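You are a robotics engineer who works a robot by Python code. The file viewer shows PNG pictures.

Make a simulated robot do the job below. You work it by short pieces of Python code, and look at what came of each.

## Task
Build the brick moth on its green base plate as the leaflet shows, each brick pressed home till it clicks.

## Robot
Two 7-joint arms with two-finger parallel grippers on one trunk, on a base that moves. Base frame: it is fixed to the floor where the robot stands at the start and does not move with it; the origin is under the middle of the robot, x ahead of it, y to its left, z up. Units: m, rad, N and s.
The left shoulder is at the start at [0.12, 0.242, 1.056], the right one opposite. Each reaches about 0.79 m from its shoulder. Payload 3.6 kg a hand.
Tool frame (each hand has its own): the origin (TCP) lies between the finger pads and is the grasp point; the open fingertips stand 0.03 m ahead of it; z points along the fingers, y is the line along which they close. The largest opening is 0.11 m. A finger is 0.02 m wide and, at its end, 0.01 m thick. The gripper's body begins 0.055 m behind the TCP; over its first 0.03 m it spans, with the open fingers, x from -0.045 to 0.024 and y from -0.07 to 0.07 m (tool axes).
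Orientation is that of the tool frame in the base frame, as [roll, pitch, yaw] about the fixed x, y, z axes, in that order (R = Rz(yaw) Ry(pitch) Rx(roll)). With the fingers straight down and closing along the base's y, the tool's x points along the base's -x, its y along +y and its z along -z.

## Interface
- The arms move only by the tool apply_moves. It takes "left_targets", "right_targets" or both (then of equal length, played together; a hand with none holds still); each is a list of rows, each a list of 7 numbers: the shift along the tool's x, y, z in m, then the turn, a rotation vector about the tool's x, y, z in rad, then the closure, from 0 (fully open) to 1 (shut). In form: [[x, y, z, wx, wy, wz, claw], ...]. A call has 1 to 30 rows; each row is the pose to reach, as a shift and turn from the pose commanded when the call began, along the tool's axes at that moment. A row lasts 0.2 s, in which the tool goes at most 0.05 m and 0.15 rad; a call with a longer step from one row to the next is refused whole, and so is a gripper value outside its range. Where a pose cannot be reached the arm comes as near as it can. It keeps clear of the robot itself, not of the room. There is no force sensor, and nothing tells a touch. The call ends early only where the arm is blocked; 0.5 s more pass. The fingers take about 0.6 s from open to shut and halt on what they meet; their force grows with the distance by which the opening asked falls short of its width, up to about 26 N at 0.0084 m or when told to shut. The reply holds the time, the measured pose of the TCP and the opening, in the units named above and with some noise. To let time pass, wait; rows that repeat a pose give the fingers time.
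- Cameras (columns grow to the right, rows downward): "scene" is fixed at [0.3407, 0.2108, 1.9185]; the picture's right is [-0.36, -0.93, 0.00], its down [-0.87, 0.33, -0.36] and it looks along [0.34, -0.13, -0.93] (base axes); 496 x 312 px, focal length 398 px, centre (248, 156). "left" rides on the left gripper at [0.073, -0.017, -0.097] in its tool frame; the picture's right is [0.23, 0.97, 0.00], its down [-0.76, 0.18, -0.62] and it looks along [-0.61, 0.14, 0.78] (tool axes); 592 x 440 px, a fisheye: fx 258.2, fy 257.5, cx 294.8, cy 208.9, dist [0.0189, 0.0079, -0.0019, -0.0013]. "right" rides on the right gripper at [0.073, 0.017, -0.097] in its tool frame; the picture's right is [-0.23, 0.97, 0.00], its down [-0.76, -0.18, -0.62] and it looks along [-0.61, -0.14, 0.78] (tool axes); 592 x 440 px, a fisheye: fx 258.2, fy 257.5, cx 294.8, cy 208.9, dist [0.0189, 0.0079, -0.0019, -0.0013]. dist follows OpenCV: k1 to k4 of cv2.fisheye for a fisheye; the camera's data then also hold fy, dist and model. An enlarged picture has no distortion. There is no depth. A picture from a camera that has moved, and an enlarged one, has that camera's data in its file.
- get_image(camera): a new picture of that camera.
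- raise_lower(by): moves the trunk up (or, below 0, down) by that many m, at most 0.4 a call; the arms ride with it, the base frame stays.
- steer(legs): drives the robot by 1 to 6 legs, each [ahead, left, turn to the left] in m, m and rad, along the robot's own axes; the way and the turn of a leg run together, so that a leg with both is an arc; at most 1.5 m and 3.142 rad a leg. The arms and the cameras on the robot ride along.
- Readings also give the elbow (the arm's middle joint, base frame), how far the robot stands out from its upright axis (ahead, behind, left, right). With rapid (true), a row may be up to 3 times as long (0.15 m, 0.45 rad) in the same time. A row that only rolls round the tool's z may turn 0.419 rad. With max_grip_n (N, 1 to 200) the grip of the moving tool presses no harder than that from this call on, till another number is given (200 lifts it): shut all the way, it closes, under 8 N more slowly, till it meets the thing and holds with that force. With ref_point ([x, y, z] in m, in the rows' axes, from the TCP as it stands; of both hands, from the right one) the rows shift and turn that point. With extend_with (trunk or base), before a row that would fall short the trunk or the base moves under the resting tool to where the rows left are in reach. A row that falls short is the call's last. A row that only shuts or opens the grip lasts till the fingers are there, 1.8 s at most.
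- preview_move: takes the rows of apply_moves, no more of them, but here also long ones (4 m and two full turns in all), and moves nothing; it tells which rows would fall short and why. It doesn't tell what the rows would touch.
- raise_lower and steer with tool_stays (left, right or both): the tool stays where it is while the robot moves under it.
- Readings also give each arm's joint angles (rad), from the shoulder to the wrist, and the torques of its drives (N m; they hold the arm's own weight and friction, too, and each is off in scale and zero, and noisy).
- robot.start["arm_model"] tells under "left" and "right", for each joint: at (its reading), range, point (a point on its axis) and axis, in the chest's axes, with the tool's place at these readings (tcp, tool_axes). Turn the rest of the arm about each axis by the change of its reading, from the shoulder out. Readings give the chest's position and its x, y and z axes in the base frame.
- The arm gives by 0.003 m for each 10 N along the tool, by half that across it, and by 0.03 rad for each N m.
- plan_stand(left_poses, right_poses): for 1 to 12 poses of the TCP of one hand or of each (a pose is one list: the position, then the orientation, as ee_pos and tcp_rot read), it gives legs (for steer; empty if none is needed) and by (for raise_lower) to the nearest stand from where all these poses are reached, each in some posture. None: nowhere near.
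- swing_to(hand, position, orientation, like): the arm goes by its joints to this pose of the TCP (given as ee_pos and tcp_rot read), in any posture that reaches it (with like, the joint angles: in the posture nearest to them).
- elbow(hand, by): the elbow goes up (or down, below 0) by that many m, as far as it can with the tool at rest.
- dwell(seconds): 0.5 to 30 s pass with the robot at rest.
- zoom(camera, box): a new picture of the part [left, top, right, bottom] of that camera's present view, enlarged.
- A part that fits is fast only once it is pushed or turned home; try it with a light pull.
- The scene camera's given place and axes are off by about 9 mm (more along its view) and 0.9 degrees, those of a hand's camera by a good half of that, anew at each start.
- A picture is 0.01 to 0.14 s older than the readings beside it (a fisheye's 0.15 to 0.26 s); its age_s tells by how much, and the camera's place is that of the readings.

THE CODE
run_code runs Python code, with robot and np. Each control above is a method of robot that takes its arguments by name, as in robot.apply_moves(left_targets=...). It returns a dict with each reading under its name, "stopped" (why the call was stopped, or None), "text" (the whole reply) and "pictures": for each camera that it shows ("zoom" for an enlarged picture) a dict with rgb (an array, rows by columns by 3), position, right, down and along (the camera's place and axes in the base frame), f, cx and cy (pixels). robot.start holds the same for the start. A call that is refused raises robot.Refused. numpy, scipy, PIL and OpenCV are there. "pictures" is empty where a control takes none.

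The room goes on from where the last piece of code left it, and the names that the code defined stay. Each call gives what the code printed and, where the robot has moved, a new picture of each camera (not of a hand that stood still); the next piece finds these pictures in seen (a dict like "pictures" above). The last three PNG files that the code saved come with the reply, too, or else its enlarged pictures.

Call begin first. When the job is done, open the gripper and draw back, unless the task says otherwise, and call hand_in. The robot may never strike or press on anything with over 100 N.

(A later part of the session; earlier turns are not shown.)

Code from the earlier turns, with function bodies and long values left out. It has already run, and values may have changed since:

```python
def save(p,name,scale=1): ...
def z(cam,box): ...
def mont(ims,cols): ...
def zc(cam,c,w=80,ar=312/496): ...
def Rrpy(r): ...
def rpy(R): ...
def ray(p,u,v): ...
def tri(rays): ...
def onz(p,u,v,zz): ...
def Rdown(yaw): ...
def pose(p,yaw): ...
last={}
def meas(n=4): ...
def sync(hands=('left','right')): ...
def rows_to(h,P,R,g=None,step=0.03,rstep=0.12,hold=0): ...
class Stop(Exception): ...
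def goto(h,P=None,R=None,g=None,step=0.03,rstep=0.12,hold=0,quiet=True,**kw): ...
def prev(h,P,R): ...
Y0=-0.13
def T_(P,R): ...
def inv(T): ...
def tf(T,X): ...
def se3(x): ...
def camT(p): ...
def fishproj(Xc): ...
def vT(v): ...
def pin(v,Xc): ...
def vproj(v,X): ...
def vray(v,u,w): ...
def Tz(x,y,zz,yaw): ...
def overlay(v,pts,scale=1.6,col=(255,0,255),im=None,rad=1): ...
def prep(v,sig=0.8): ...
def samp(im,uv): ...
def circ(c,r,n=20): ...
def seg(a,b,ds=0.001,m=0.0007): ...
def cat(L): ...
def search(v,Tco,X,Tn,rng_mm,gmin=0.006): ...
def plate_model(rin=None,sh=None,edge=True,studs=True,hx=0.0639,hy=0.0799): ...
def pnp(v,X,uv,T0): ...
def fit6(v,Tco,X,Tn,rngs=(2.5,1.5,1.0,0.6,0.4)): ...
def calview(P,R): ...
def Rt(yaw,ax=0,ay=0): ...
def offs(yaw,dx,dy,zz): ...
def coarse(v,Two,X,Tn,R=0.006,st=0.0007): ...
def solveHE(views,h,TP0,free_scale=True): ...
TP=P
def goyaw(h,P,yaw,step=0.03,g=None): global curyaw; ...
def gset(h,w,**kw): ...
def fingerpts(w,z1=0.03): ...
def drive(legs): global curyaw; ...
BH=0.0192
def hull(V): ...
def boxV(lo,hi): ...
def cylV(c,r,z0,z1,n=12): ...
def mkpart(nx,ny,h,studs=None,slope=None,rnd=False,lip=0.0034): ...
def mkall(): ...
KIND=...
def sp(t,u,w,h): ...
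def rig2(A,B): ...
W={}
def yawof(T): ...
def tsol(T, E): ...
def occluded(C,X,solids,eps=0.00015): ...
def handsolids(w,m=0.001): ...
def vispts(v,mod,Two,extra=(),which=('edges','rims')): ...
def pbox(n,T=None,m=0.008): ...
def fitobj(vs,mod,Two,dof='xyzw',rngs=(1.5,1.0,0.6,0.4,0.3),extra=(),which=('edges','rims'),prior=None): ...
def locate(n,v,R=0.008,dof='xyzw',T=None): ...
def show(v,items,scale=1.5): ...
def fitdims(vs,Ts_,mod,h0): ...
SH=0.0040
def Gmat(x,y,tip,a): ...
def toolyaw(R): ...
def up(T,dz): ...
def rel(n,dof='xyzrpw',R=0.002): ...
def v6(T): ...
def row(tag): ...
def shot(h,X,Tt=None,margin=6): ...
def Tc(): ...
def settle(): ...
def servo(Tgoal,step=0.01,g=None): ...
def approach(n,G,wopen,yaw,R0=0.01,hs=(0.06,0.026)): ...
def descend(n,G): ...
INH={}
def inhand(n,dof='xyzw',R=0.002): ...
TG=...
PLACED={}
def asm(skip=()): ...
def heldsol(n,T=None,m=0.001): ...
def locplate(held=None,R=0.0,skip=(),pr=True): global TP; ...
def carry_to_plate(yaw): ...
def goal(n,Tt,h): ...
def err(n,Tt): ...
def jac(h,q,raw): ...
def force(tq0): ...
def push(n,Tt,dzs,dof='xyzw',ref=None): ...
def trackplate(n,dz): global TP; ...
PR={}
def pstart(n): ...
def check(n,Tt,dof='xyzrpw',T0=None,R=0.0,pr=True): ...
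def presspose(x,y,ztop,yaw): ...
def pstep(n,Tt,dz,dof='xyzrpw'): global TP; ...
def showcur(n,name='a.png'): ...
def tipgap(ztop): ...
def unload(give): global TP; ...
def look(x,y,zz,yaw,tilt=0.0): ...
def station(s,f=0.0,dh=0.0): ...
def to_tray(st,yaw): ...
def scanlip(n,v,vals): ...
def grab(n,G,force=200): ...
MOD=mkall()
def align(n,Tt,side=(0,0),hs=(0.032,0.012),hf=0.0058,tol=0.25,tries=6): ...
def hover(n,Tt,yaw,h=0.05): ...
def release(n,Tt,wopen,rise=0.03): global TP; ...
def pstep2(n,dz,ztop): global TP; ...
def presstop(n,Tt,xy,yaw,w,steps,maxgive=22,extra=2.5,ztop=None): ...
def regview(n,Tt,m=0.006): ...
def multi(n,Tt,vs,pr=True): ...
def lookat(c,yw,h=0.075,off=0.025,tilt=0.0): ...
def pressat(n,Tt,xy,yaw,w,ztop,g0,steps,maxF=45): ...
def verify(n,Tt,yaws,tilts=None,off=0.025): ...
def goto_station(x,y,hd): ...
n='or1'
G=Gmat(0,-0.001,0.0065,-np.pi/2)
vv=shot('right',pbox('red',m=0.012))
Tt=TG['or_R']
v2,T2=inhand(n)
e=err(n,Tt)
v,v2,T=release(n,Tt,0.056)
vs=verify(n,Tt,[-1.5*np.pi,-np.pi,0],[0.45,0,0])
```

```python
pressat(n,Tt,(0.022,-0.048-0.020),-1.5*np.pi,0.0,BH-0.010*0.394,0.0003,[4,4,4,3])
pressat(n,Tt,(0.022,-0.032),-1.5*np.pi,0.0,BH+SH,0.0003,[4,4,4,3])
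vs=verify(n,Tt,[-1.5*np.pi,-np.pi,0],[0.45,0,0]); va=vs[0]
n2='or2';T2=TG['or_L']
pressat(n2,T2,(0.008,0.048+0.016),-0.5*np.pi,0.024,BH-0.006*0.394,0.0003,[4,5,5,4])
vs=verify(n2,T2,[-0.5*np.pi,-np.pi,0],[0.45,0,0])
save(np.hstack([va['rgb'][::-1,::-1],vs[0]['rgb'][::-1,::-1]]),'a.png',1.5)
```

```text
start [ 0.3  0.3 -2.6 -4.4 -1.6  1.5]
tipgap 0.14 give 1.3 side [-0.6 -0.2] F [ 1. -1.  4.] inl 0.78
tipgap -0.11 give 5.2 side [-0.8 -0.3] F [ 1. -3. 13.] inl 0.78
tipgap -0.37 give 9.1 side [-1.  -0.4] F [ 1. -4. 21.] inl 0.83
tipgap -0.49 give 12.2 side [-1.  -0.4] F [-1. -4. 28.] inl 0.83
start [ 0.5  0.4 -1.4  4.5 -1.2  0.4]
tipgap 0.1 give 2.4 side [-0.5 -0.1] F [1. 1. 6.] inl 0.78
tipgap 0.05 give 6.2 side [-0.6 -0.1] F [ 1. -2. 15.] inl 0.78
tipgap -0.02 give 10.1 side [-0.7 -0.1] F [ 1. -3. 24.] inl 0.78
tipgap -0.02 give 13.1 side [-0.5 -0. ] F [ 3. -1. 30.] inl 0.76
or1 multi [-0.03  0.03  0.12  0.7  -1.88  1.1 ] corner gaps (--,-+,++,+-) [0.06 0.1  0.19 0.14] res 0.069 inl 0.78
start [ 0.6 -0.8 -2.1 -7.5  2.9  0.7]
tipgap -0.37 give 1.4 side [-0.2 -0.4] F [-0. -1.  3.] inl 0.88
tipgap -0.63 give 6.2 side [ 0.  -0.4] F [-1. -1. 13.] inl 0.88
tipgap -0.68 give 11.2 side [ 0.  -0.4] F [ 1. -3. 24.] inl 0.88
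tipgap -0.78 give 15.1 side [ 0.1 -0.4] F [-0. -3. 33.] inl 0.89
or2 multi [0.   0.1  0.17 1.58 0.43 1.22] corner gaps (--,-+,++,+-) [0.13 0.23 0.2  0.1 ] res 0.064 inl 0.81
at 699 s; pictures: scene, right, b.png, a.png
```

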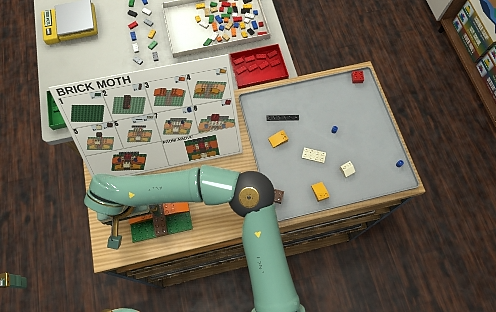

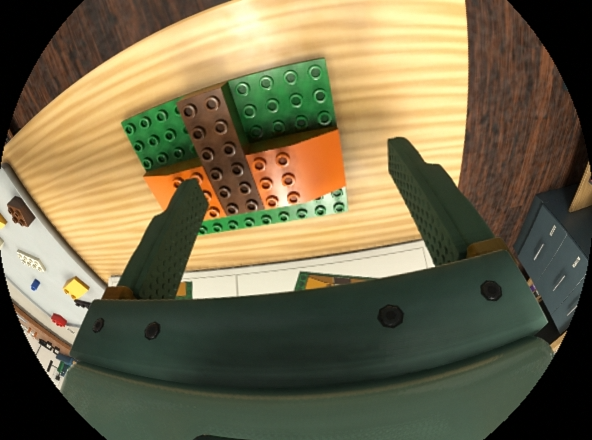

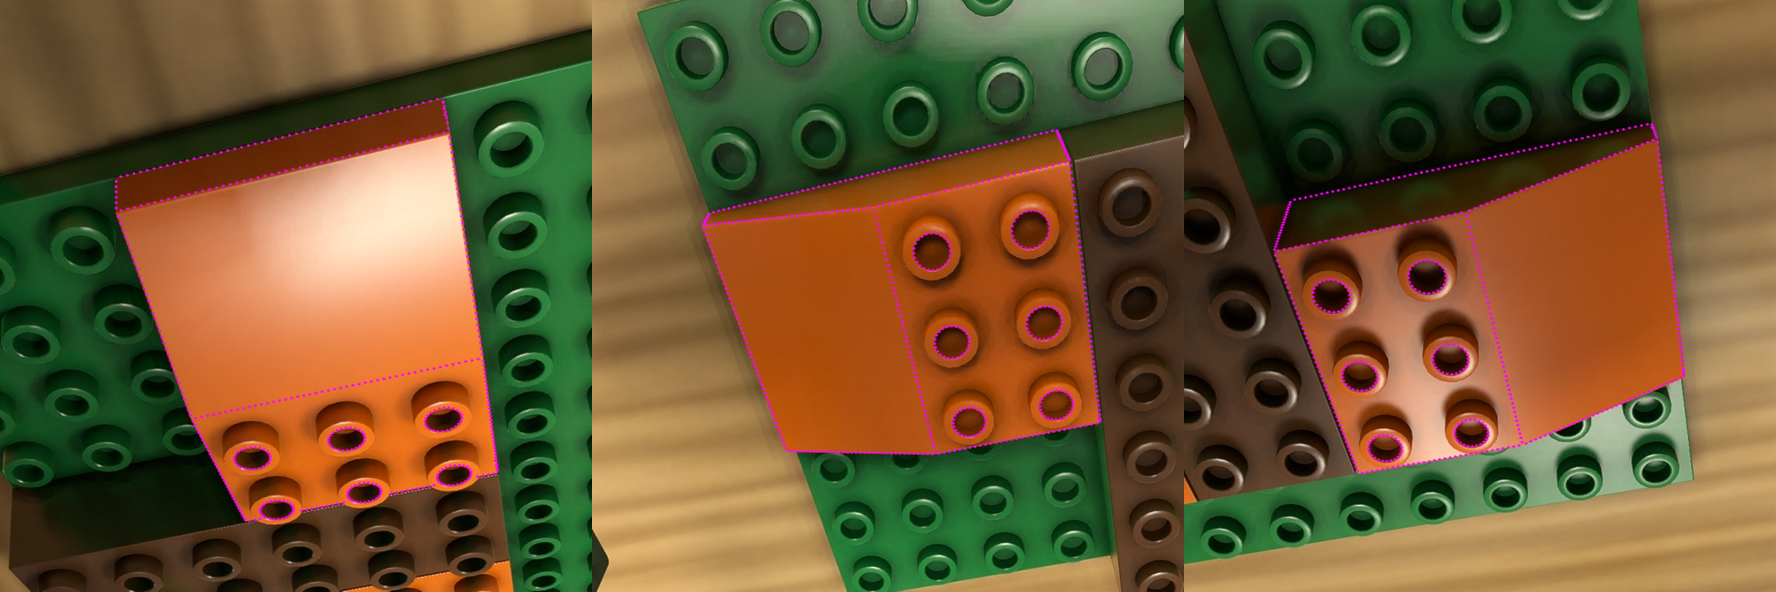

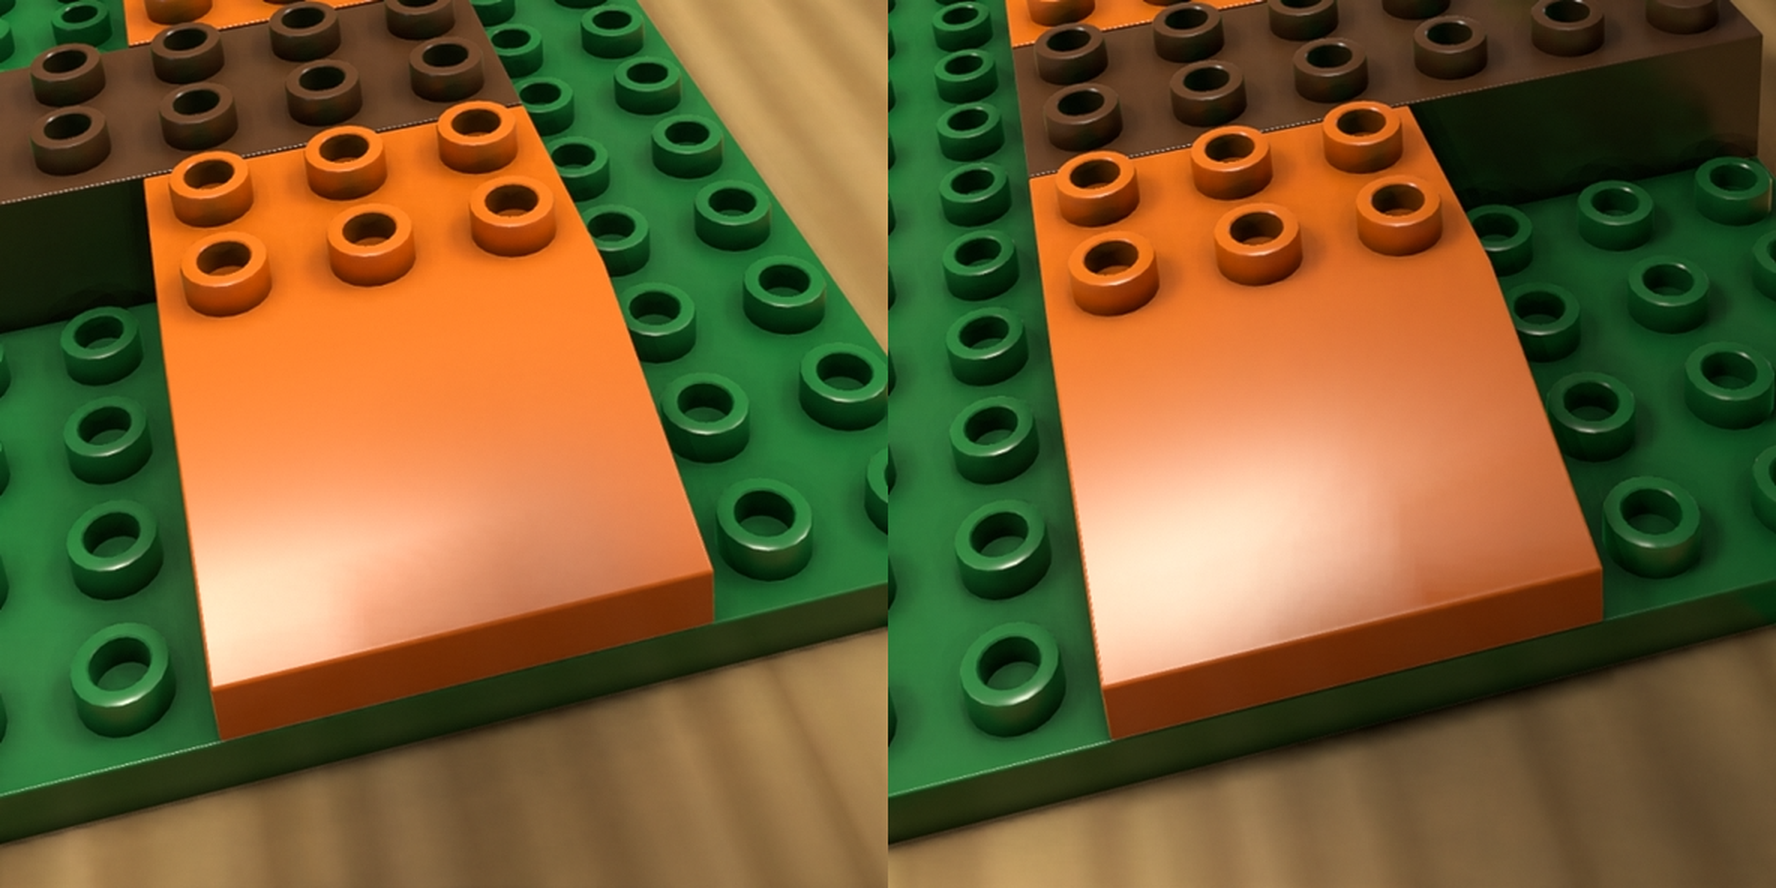

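```python
PLACED['or1']=TG['or_R'];PLACED['or2']=TG['or_L'];PLACED['brown6']=TG['brown6']
n='y1'; G=Gmat(0,0.0,0.006,-np.pi/2)
to_tray(station(-0.24,0.03),-1.48)
v1=approach(n,G,0.046,-1.48,0.006)
vv=shot('right',pbox('black',m=0.012)); W['black']=locate('black',vv,0.008)
v2=descend(n,G)
save(np.hstack([show(vv,[(MOD['black'],W['black'])]),show(v2,[(MOD[KIND[n]],W[n])])]),'a.png')
```

```text
base [ 0.1537  0.1847 -0.13  ] right [0.6386 0.0224 1.01  ] yaw -1.4815926535897939
y1 pos [740.7844 -42.643  866.726 ] rpy [0.   0.   0.09] res 0.078 inl 0.78
y1 pos [741.1921 -41.6672 865.8861] rpy [0.     0.     0.0961] res 0.067 inl 0.77
tool off (mm) [ -0.93  -0.5  -26.84  -0.    -0.     6.05] q [ 2.182  0.454 -1.871  1.386 -1.813  1.78  -1.466]
black pos [802.3188 -81.8439 864.6746] rpy [ 0.      0.     -0.3492] res 0.036 inl 0.93
y1 pos [740.9863 -41.7733 865.6696] rpy [0.     0.     0.0937] res 0.07 inl 0.68
tool off (mm, mrad) [ 0.09  0.21 -0.22  0.    0.   -2.36]
at 715 s; pictures: scene, right, left, a.png
```

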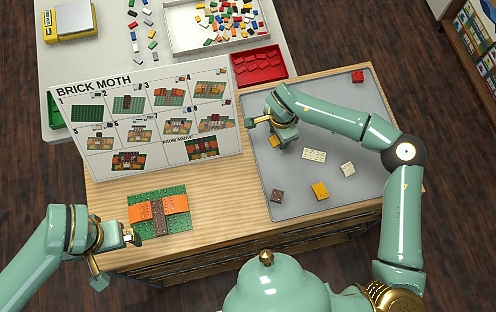

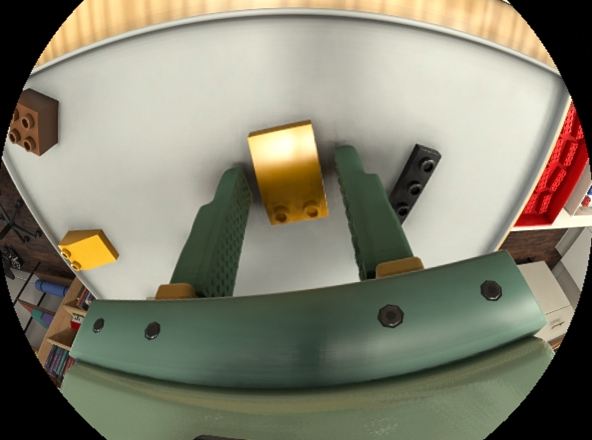

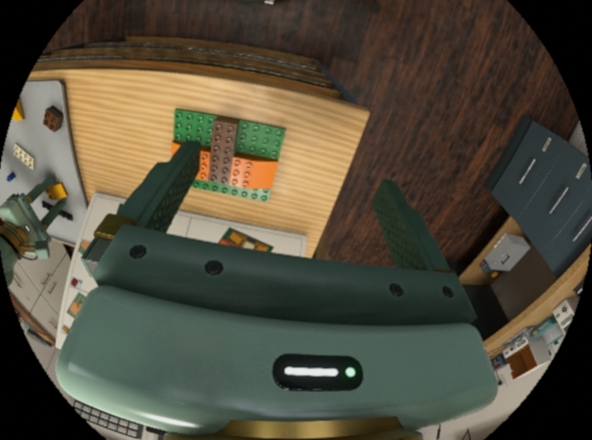

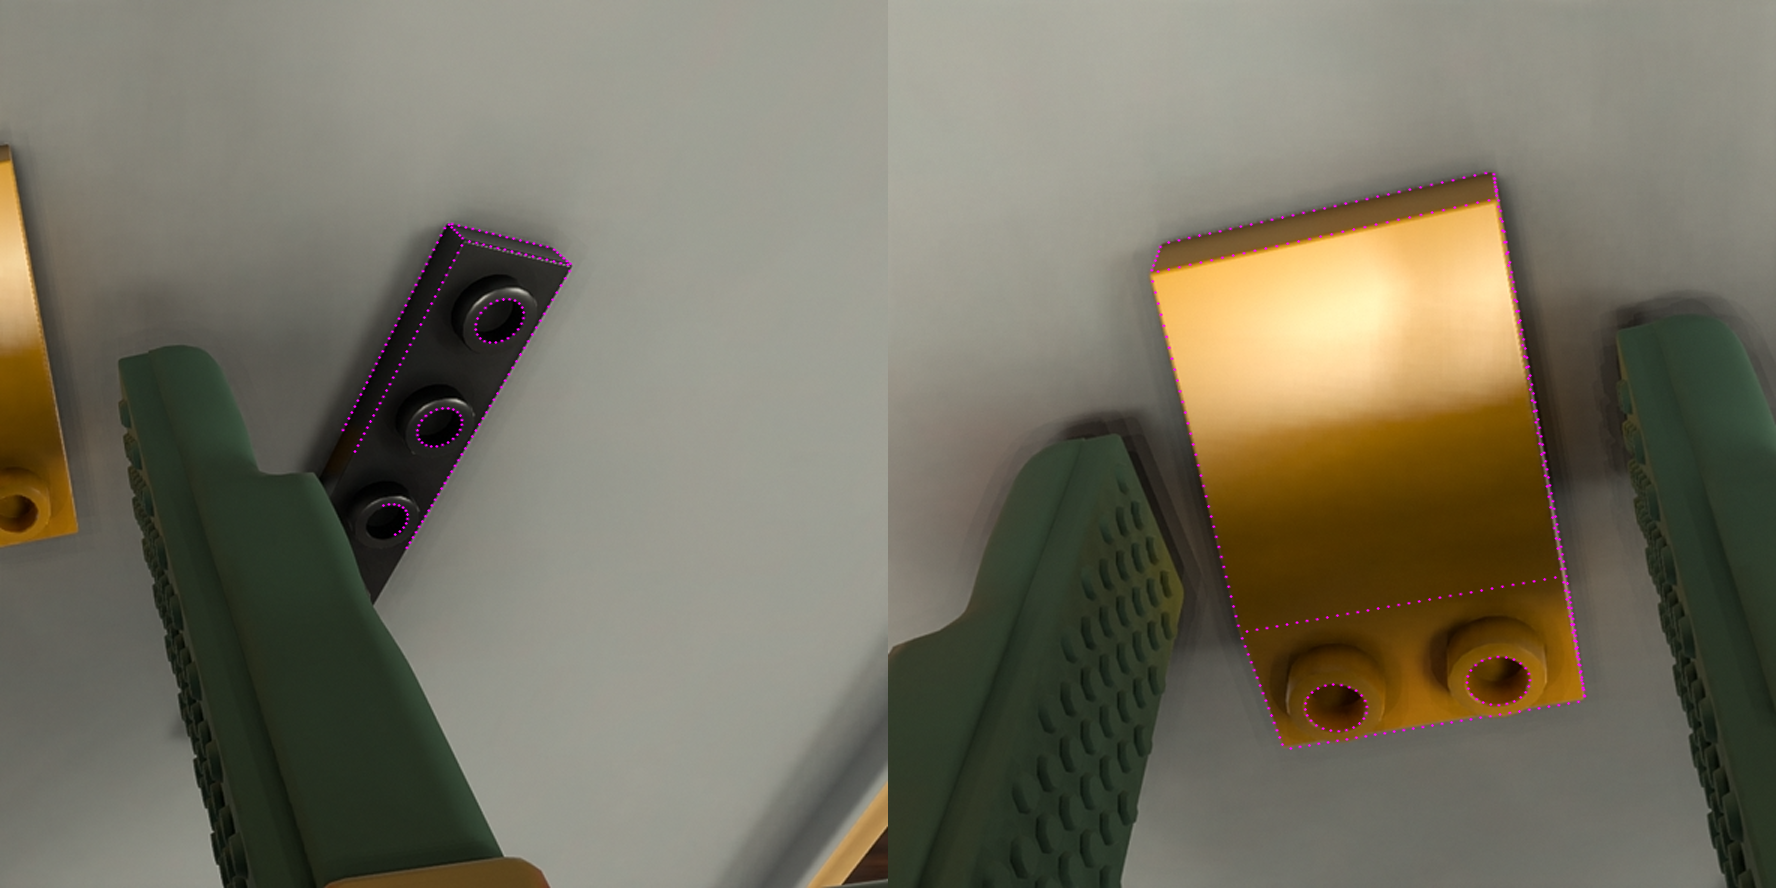

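```python
v2,T2=grab(n,G)
Tt=TG['y_L']
v,v2,T2=hover(n,Tt,Y0-0.5*np.pi)
e=align(n,Tt,(0,0.0025))
v=locplate(n); v2,T2=inhand(n); print(err(n,Tt).round(2))
save(np.hstack([show(v,[(asm(),TP)]),show(v2,[(MOD[KIND[n]],T2)])]),'a.png')
```

```text
in hand, vs nominal [ 0.3  -0.02  0.54 -0.   -0.   -1.64] res 0.067 inl 0.62 w 30.6
in hand, vs nominal [ 0.11 -0.41  0.01 -0.   -0.    0.07] res 0.069 inl 0.64 w 30.6
6dof [  0.07  -0.05   0.19  34.92   8.81 -11.28]
base [ 0.157   0.4262 -0.131 ] right [0.6416 0.2813 1.0103] yaw -1.6995926535897936
plate moved [ 0.95  0.5  -0.34  1.73 -1.93 -3.42] res 0.065 inl 0.8
in hand, vs nominal [ 0.21 -0.24  0.14  0.   -0.   -1.91] res 0.059 inl 0.86 w 30.8
[-0.89 -0.4  50.49 -1.74  1.93  1.44] [ 2.215  0.176 -1.672  1.714 -1.785  1.796 -0.614]
0.032 err [ 0.35  2.52 31.94 -1.24  1.41  0.94]
0.012 err [ 0.26  3.18 11.69 -0.9   1.16  2.11]
near [-0.04 -0.18  8.61 -2.9  -7.2  -6.39]
0.0058 err [-0.65  0.23  4.98 -1.3   2.12  2.44]
0.0058 err [ 0.26  0.35  5.98  7.03  0.91 -1.05]
0.0058 err [ 0.23 -0.25  5.57 -1.29  3.44 -2.05]
0.0058 err [-0.01  0.74  6.06 -3.62 -4.53 -2.12]
0.0058 err [ 0.06 -0.12  5.95  6.73  2.77 -4.32]
plate moved [-0.01  0.    0.02 -0.05 -0.    0.02] res 0.056 inl 0.8
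in hand, vs nominal [ 0.24 -0.33  0.11  0.   -0.   -0.61] res 0.055 inl 0.8 w 30.8
[ 0.1  -0.21  5.91  6.79  2.77 -3.05]
at 744 s; pictures: scene, right, left, a.png
```

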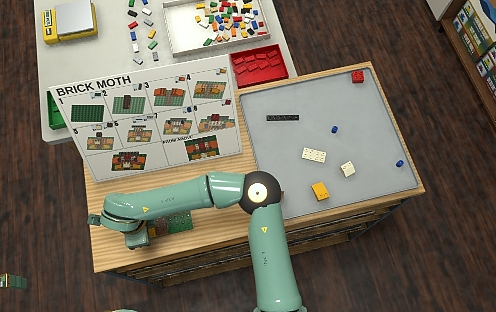

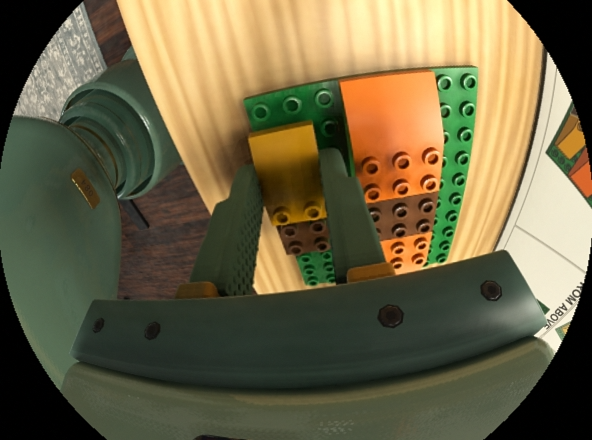

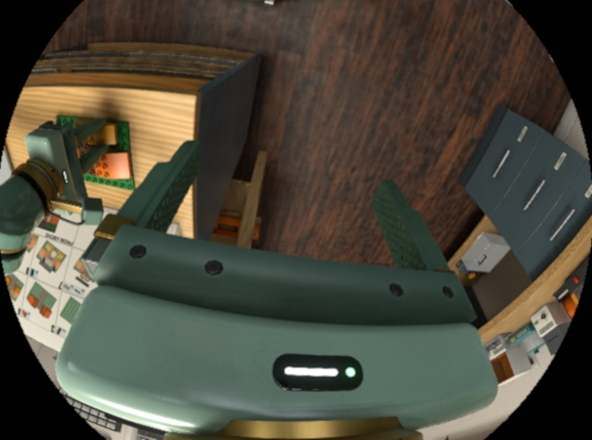

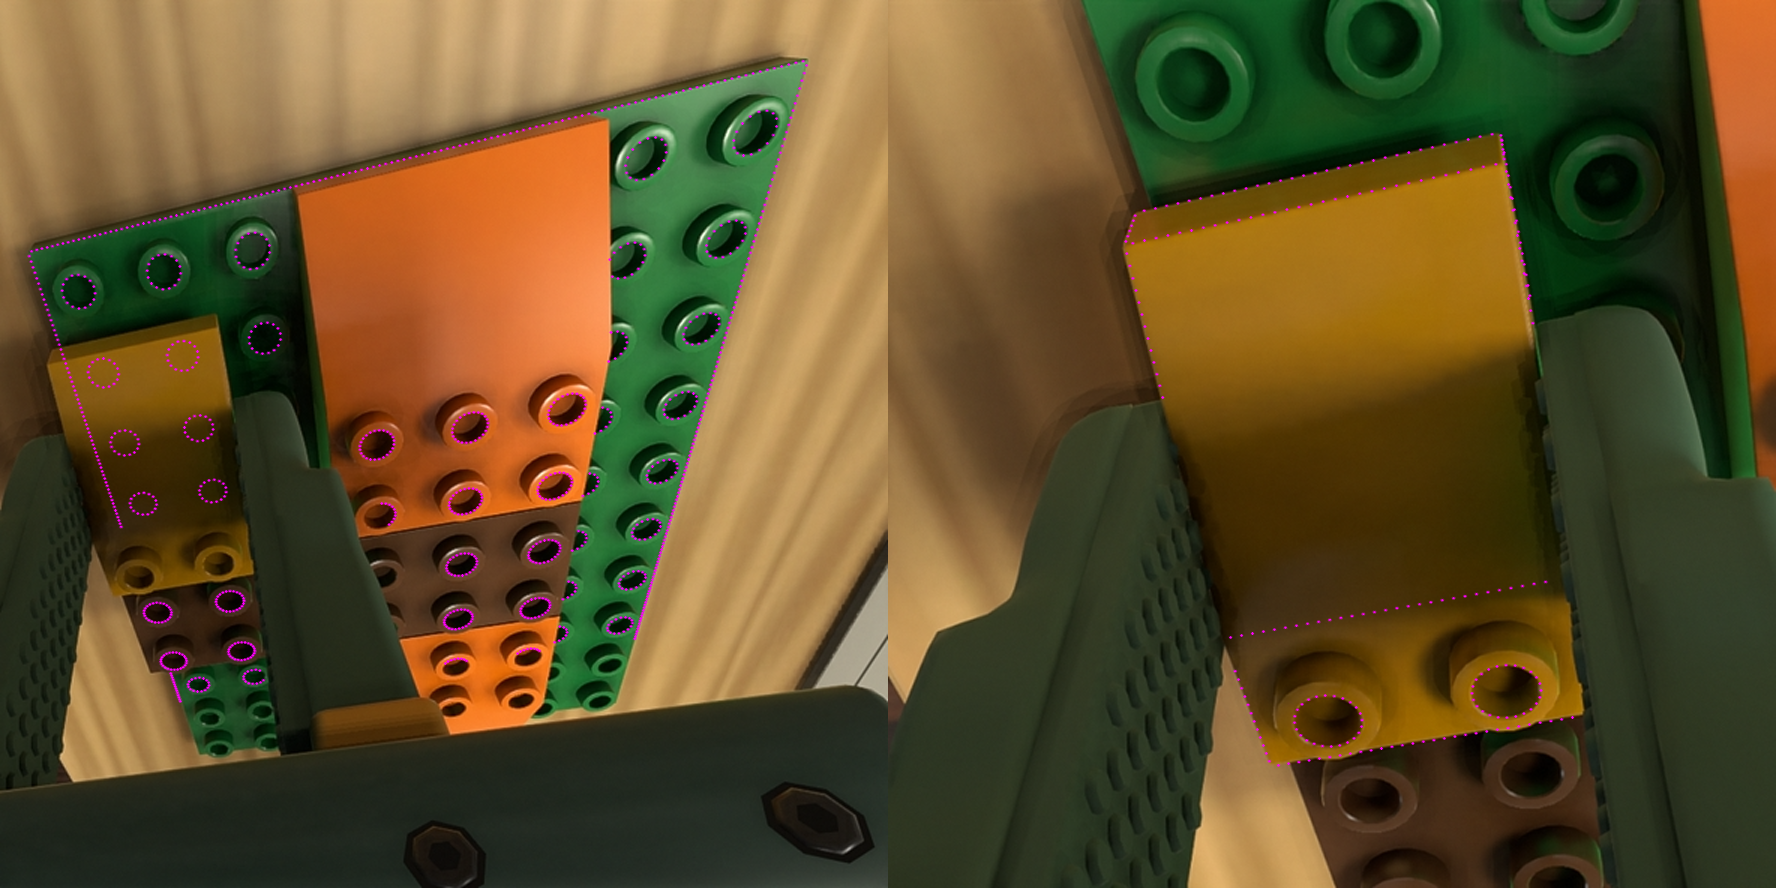

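```python
def seat(n,Tt,steps,dof='xyzw',extra=2.5,maxF=30):
    pstart(n)
    for dz in steps:
        v,v2,T=push(n,Tt,[dz],dof); e=err(n,Tt); slip=v6(inv(PR['inh'])@INH[n])[2]
        if e[2]<0.8:
            if extra: v,v2,T=push(n,Tt,[extra],dof)
            break
        if slip>1.0 or force(PR['tq'])[2]>maxF or np.hypot(e[0],e[1])>1.2: break
    save(np.hstack([show(v,[(asm(),TP)]),show(v2,[(MOD[KIND[n]],T)])]),'a.png')
seat(n,Tt,[2,2,3,2,2,1.5,1.5,1.5])
```

```text
err [ 0.16  0.03  3.85  6.53  2.58 -0.22] slip [0.01 0.02 0.06] give -0.1 F [-0.3  0.2  0.3] inl 0.8 0.81
err [ 0.12 -0.02  3.31  6.02  2.86  0.53] slip [-0.04 -0.03 -0.1 ] give 1.52 F [-0.9 -0.4  3.1] inl 0.8 0.81
err [ 0.11  0.04  3.07  5.5  -1.56  0.2 ] slip [-0.01 -0.01 -0.02] give 4.44 F [ 0.6 -2.3 10.9] inl 0.79 0.8
err [ 0.13  0.01  2.95  5.81 -2.28  0.57] slip [ 0.   -0.01 -0.01] give 6.33 F [ 0.6 -2.7 13.3] inl 0.78 0.81
err [ 0.11 -0.    1.5   6.76 -0.15  1.4 ] slip [-0.03 -0.03 -0.06] give 6.78 F [-1.3 -2.  14.7] inl 0.81 0.82
err [ 0.15 -0.    0.15  7.51 -2.49  1.5 ] slip [-0.01 -0.04 -0.01] give 6.98 F [-0.7  0.4 15.6] inl 0.79 0.82
err [ 0.15  0.02  0.14  7.14 -2.94  1.71] slip [-0.01 -0.03  0.02] give 9.46 F [-0.8 -0.4 22.5] inl 0.82 0.81
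at 765 s; pictures: scene, right, a.png
```

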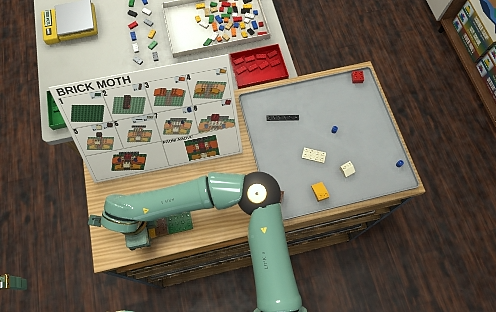

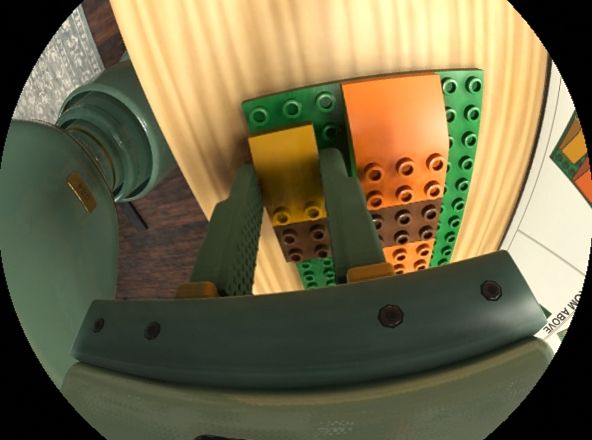

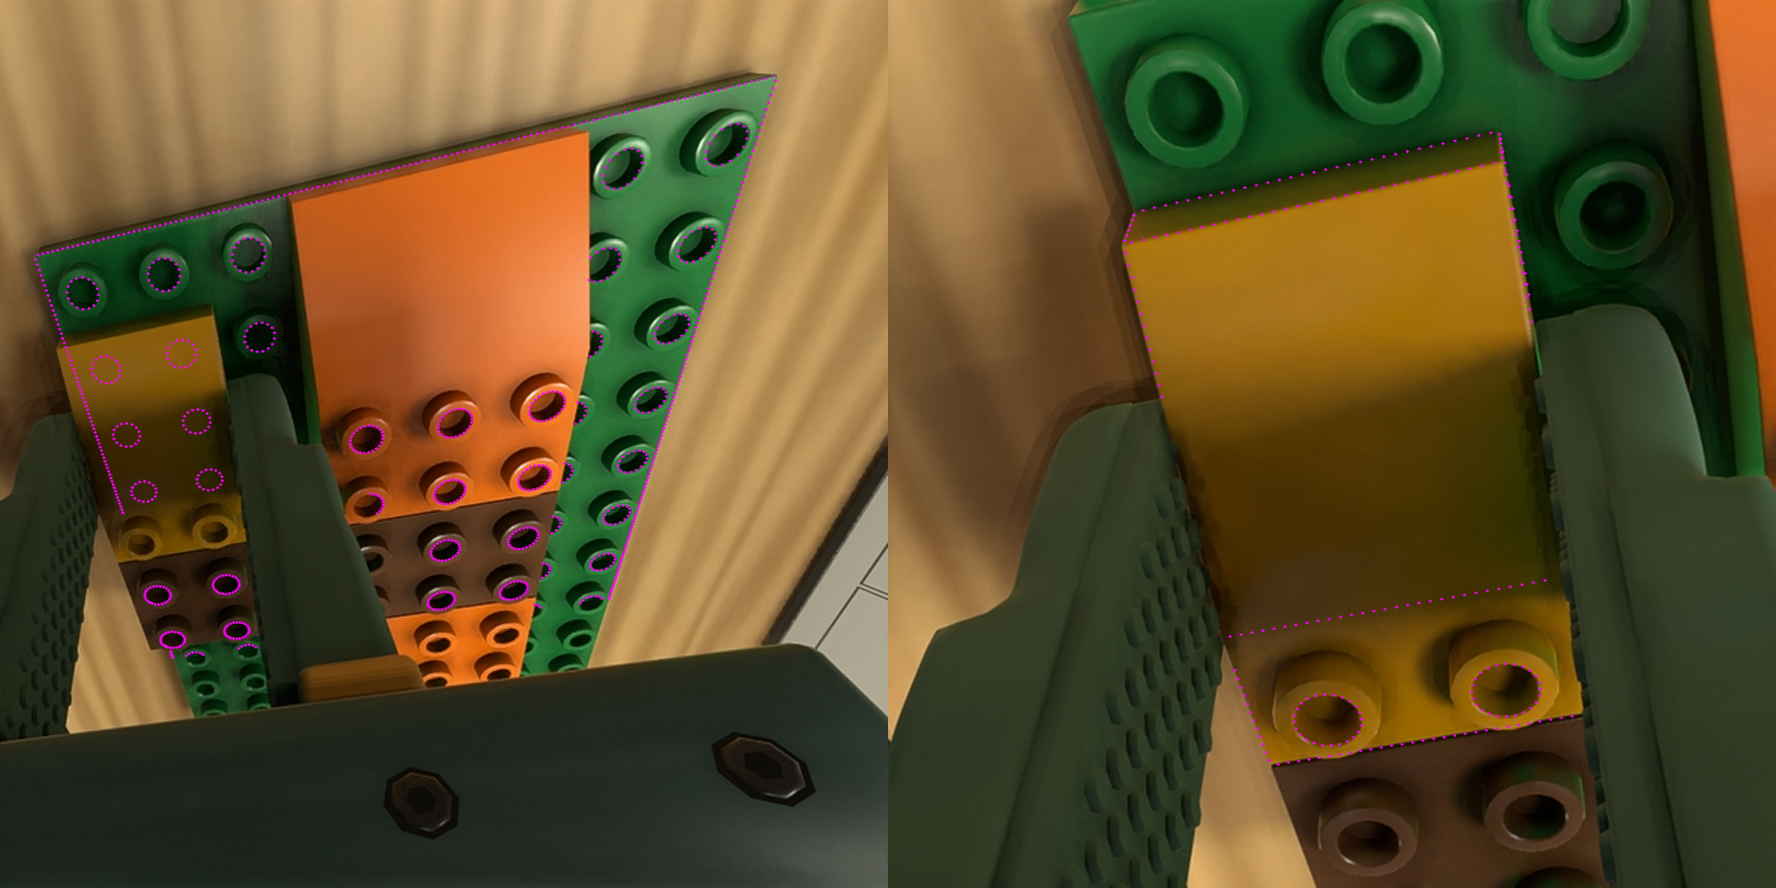

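```python
v,v2,T=release(n,Tt,0.037)
pressat(n,Tt,(-0.048,0.040+0.011),-0.5*np.pi,0.006,BH-0.009*0.394,0.0002,[4,5,5])
vs=verify(n,Tt,[-0.5*np.pi,-np.pi,0],[0,0,0.45])
save(vs[2]['rgb'][::-1,::-1],'a.png',1.5)
```

```text
plate moved [ 0.38 -0.47  0.41  1.84 -2.46 -1.82] res 0.069 inl 0.77
y1 vs target [ 0.04  0.2   0.34 12.76  1.5  -1.03] res 0.036 inl 0.87
start [-0.4  0.  -2.   2.4 -2.9 -3.2]
tipgap -0.34 give 1.4 side [ 0.5 -0.6] F [-1. -0.  3.] inl 0.84
tipgap -0.75 give 6.2 side [ 0.5 -0.7] F [-0.  1. 15.] inl 0.83
tipgap -0.81 give 11.4 side [ 0.4 -0.7] F [-1. -3. 25.] inl 0.83
y1 multi [-0.    0.03  0.1   1.56 -0.31 -0.04] corner gaps (--,-+,++,+-) [0.05 0.13 0.14 0.06] res 0.056 inl 0.82
at 803 s; pictures: scene, right, b.png, a.png
```

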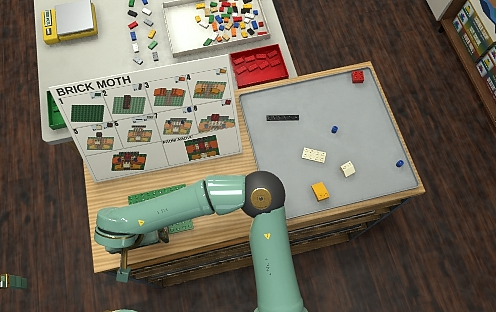

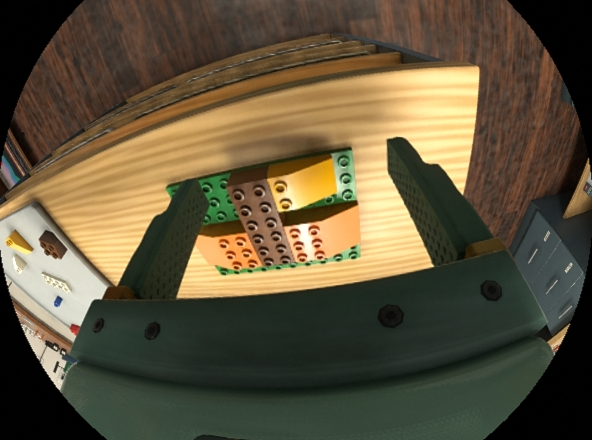

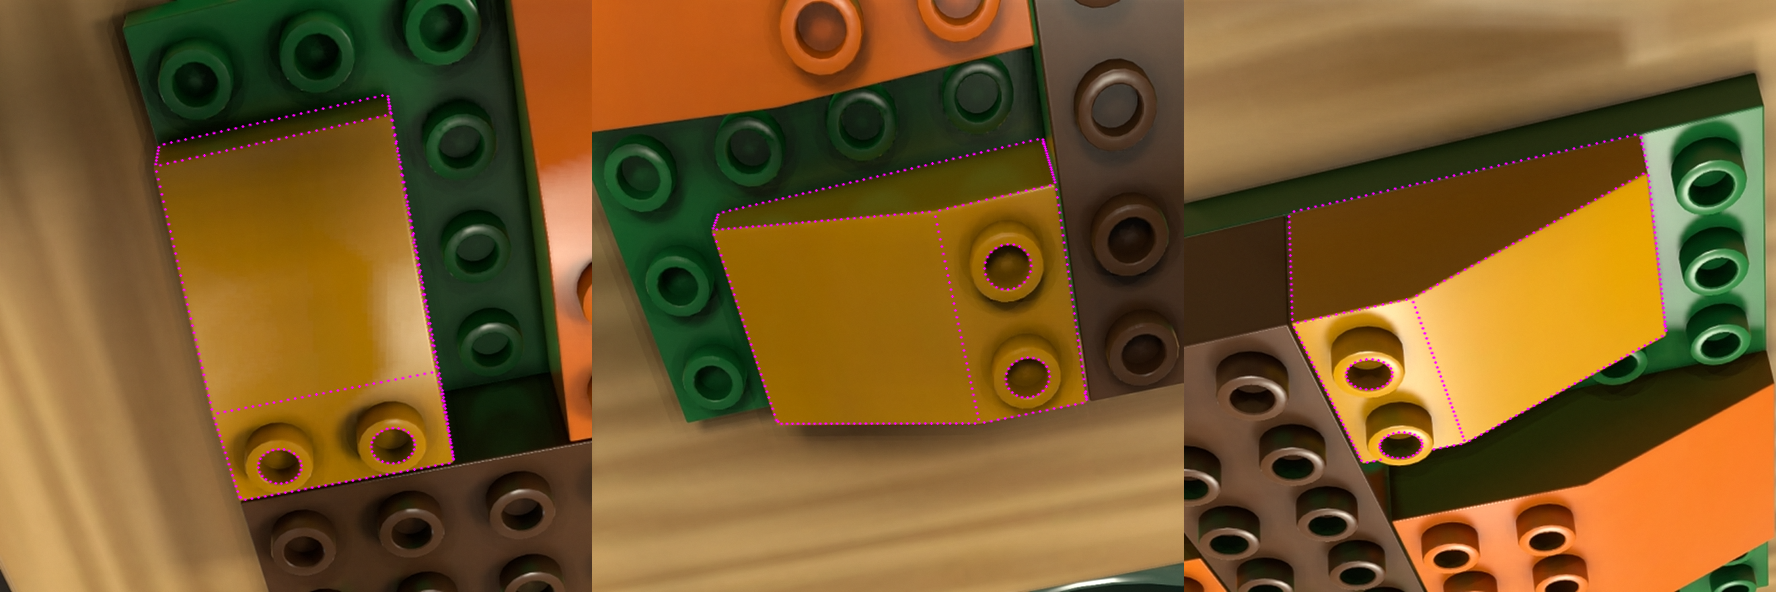

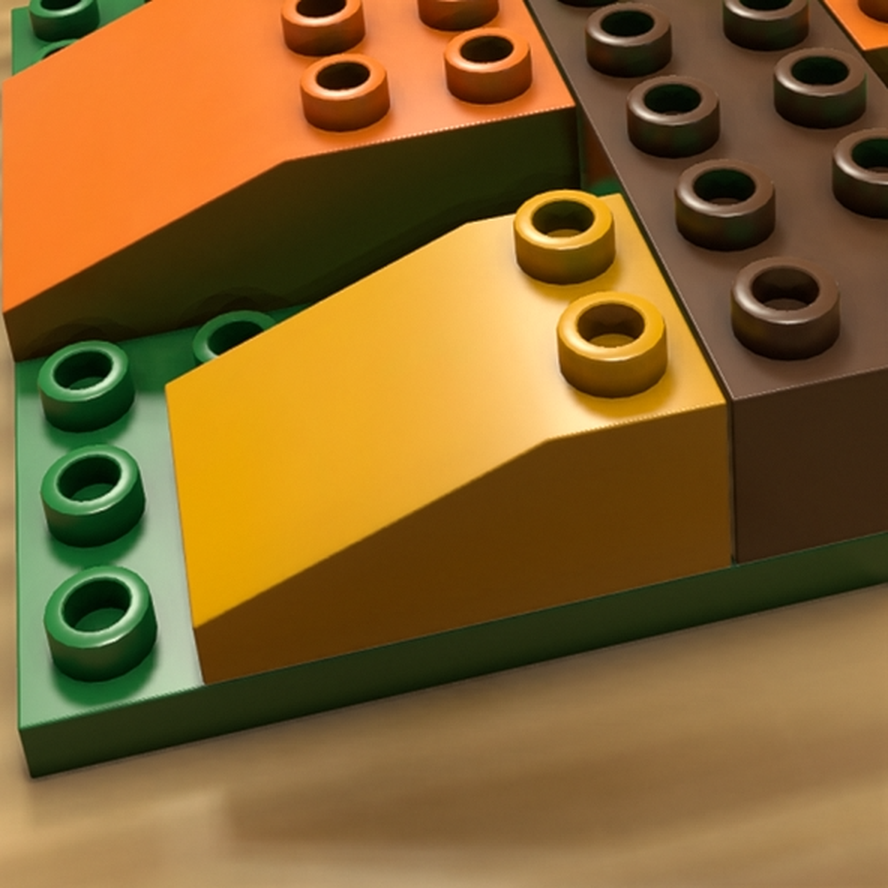

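```python
n='y2'; G=Gmat(0,0.0,0.006,-np.pi/2)
to_tray(station(-0.30,-0.02),-3.17)
v1=approach(n,G,0.046,-3.17,0.006)
vv=shot('right',pbox('cslope',m=0.012)); W['cslope']=locate('cslope',vv,0.008); scanlip('cslope',vv,[0.003,0.004,0.005,0.006,0.0067,0.0075]); W['cslope']=locate('cslope',vv,0.002)
v2=descend(n,G)
save(np.hstack([show(vv,[(MOD['cslope'],W['cslope'])]),show(v2,[(MOD[KIND[n]],W[n])])]),'a.png')
```

```text
base [ 0.099  0.127 -0.127] right [ 0.5801 -0.0364  1.0095] yaw -3.171592653589793
y2 pos [556.8772 -88.0078 866.2366] rpy [ 0.      0.     -1.6039] res 0.066 inl 0.68
y2 pos [556.2543 -88.5706 866.2263] rpy [ 0.      0.     -1.6034] res 0.073 inl 0.74
tool off (mm) [  0.6   -0.58 -26.01   0.    -0.     0.49] q [ 2.21   0.695 -1.768  1.991 -1.878  1.803  0.597]
cslope pos [ 585.6026 -185.9494  866.4828] rpy [0.     0.     0.1457] res 0.048 inl 0.73
cslope 3.0 0.72 0.047 | 4.0 0.73 0.047 | 5.0 0.74 0.048 | 6.0 0.76 0.056 | 6.7 0.93 0.042 | 7.5 0.74 0.063
cslope pos [ 585.624  -185.8583  866.6404] rpy [0.     0.     0.1455] res 0.043 inl 0.93
y2 pos [556.2711 -88.5972 866.2728] rpy [ 0.      0.     -1.6021] res 0.066 inl 0.74
tool off (mm, mrad) [-0.02 -0.03  0.05  0.   -0.    1.24]
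at 821 s; pictures: scene, right, left, a.png
```

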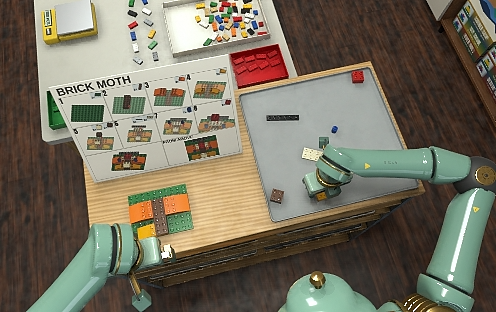

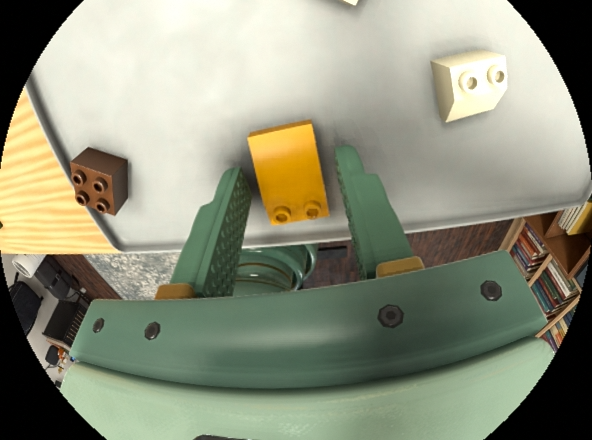

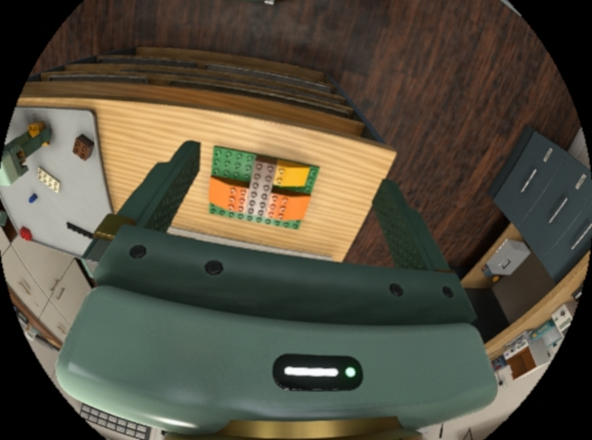

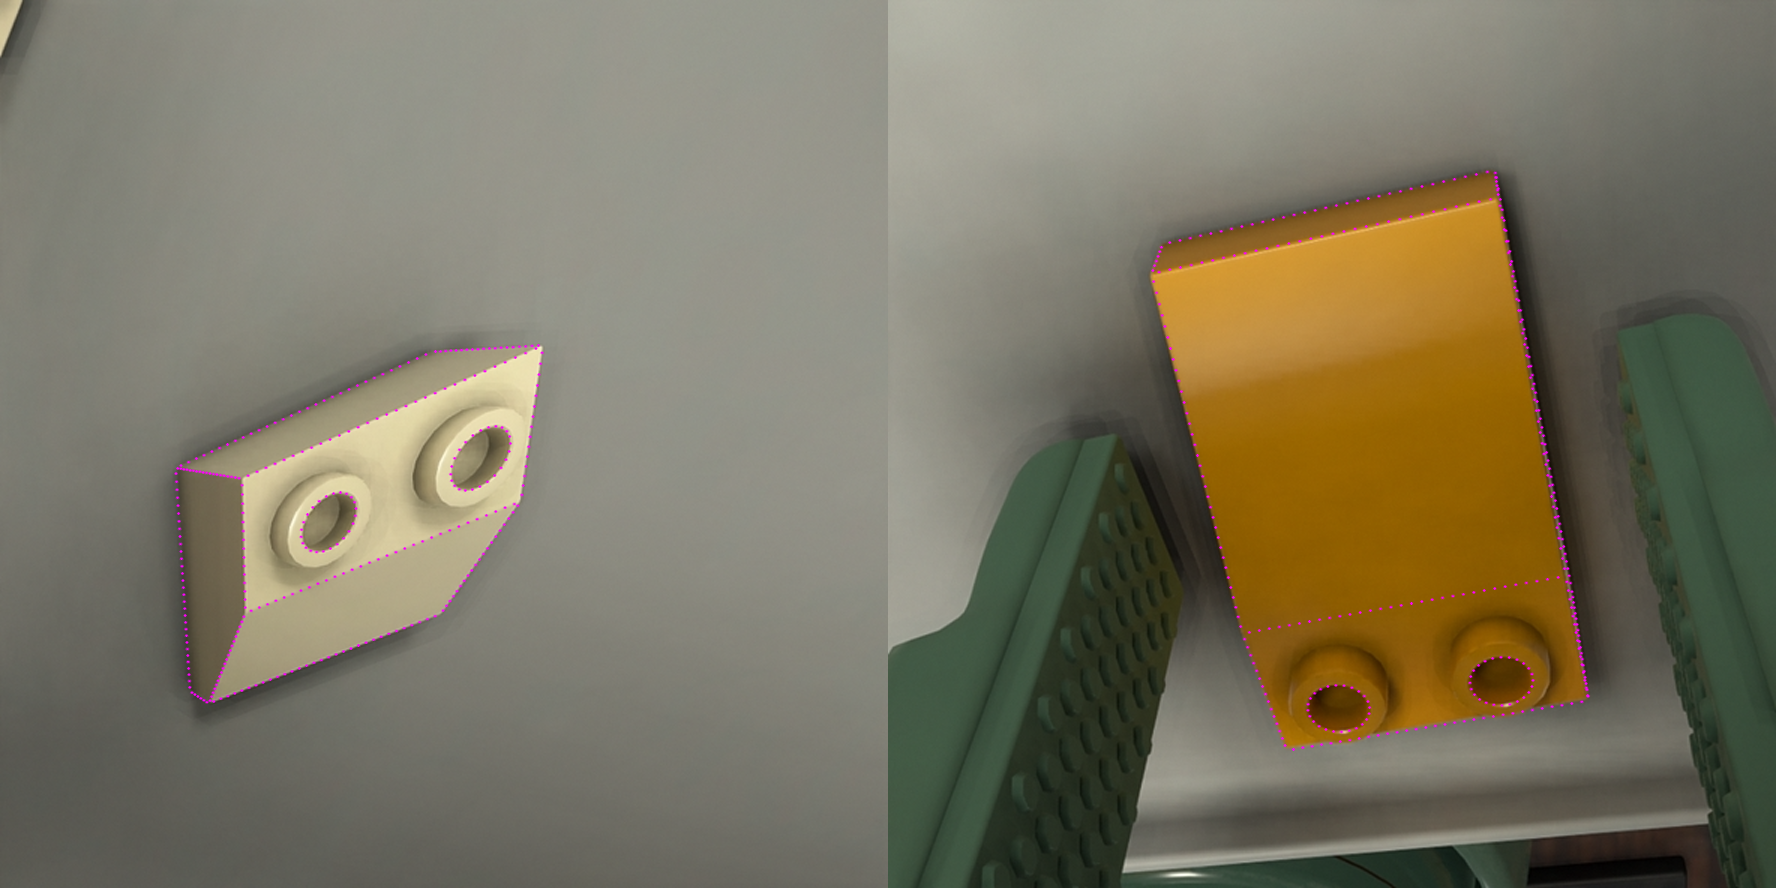

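```python
v2,T2=grab(n,G)
Tt=TG['y_R']
v,v2,T2=hover(n,Tt,Y0-1.5*np.pi)
e=align(n,Tt,(0,-0.0025))
v=locplate(n); v2,T2=inhand(n); print(err(n,Tt).round(2))
save(np.hstack([show(v,[(asm(),TP)]),show(v2,[(MOD[KIND[n]],T2)])]),'a.png')
```

```text
in hand, vs nominal [ 0.14 -0.38  0.06  0.   -0.    0.34] res 0.075 inl 0.72 w 30.6
in hand, vs nominal [ 0.13 -0.36  0.07 -0.    0.    0.06] res 0.06 inl 0.83 w 30.6
6dof [ 0.15 -0.13  0.26 18.19 -1.18  0.23]
base [ 0.1562  0.4268 -0.125 ] right [0.6442 0.2856 1.0101] yaw -4.840592653589793
plate moved [-0.33  0.6  -1.54  0.21  2.57  5.33] res 0.072 inl 0.83
in hand, vs nominal [ 0.16 -0.05  0.63 -0.    0.   -0.68] res 0.052 inl 0.77 w 30.6
[ 0.05  0.65 51.99  0.21  2.57 -6.07] [ 2.147  0.445 -1.578  1.916 -1.929  1.946  2.426]
0.032 err [-0.13  2.59 30.64  2.    2.2   1.82]
0.012 err [ 0.37  1.98 12.44  0.79  2.13  1.89]
near [ 0.05  0.59  8.77  0.03 -6.35 -7.21]
0.0058 err [0.03 0.31 6.33 2.17 1.37 1.58]
0.0058 err [ 0.03  0.4   5.44 -6.32  2.77  1.61]
0.0058 err [ 0.   -0.14  5.97  2.31 -0.01  2.94]
plate moved [-0.03 -0.    0.   -0.11 -0.04  0.13] res 0.065 inl 0.77
in hand, vs nominal [ 0.15 -0.17  0.46 -0.    0.    0.22] res 0.052 inl 0.81 w 30.6
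[-0.03 -0.27  5.8   2.2  -0.05  3.72]
at 848 s; pictures: scene, right, left, a.png
```

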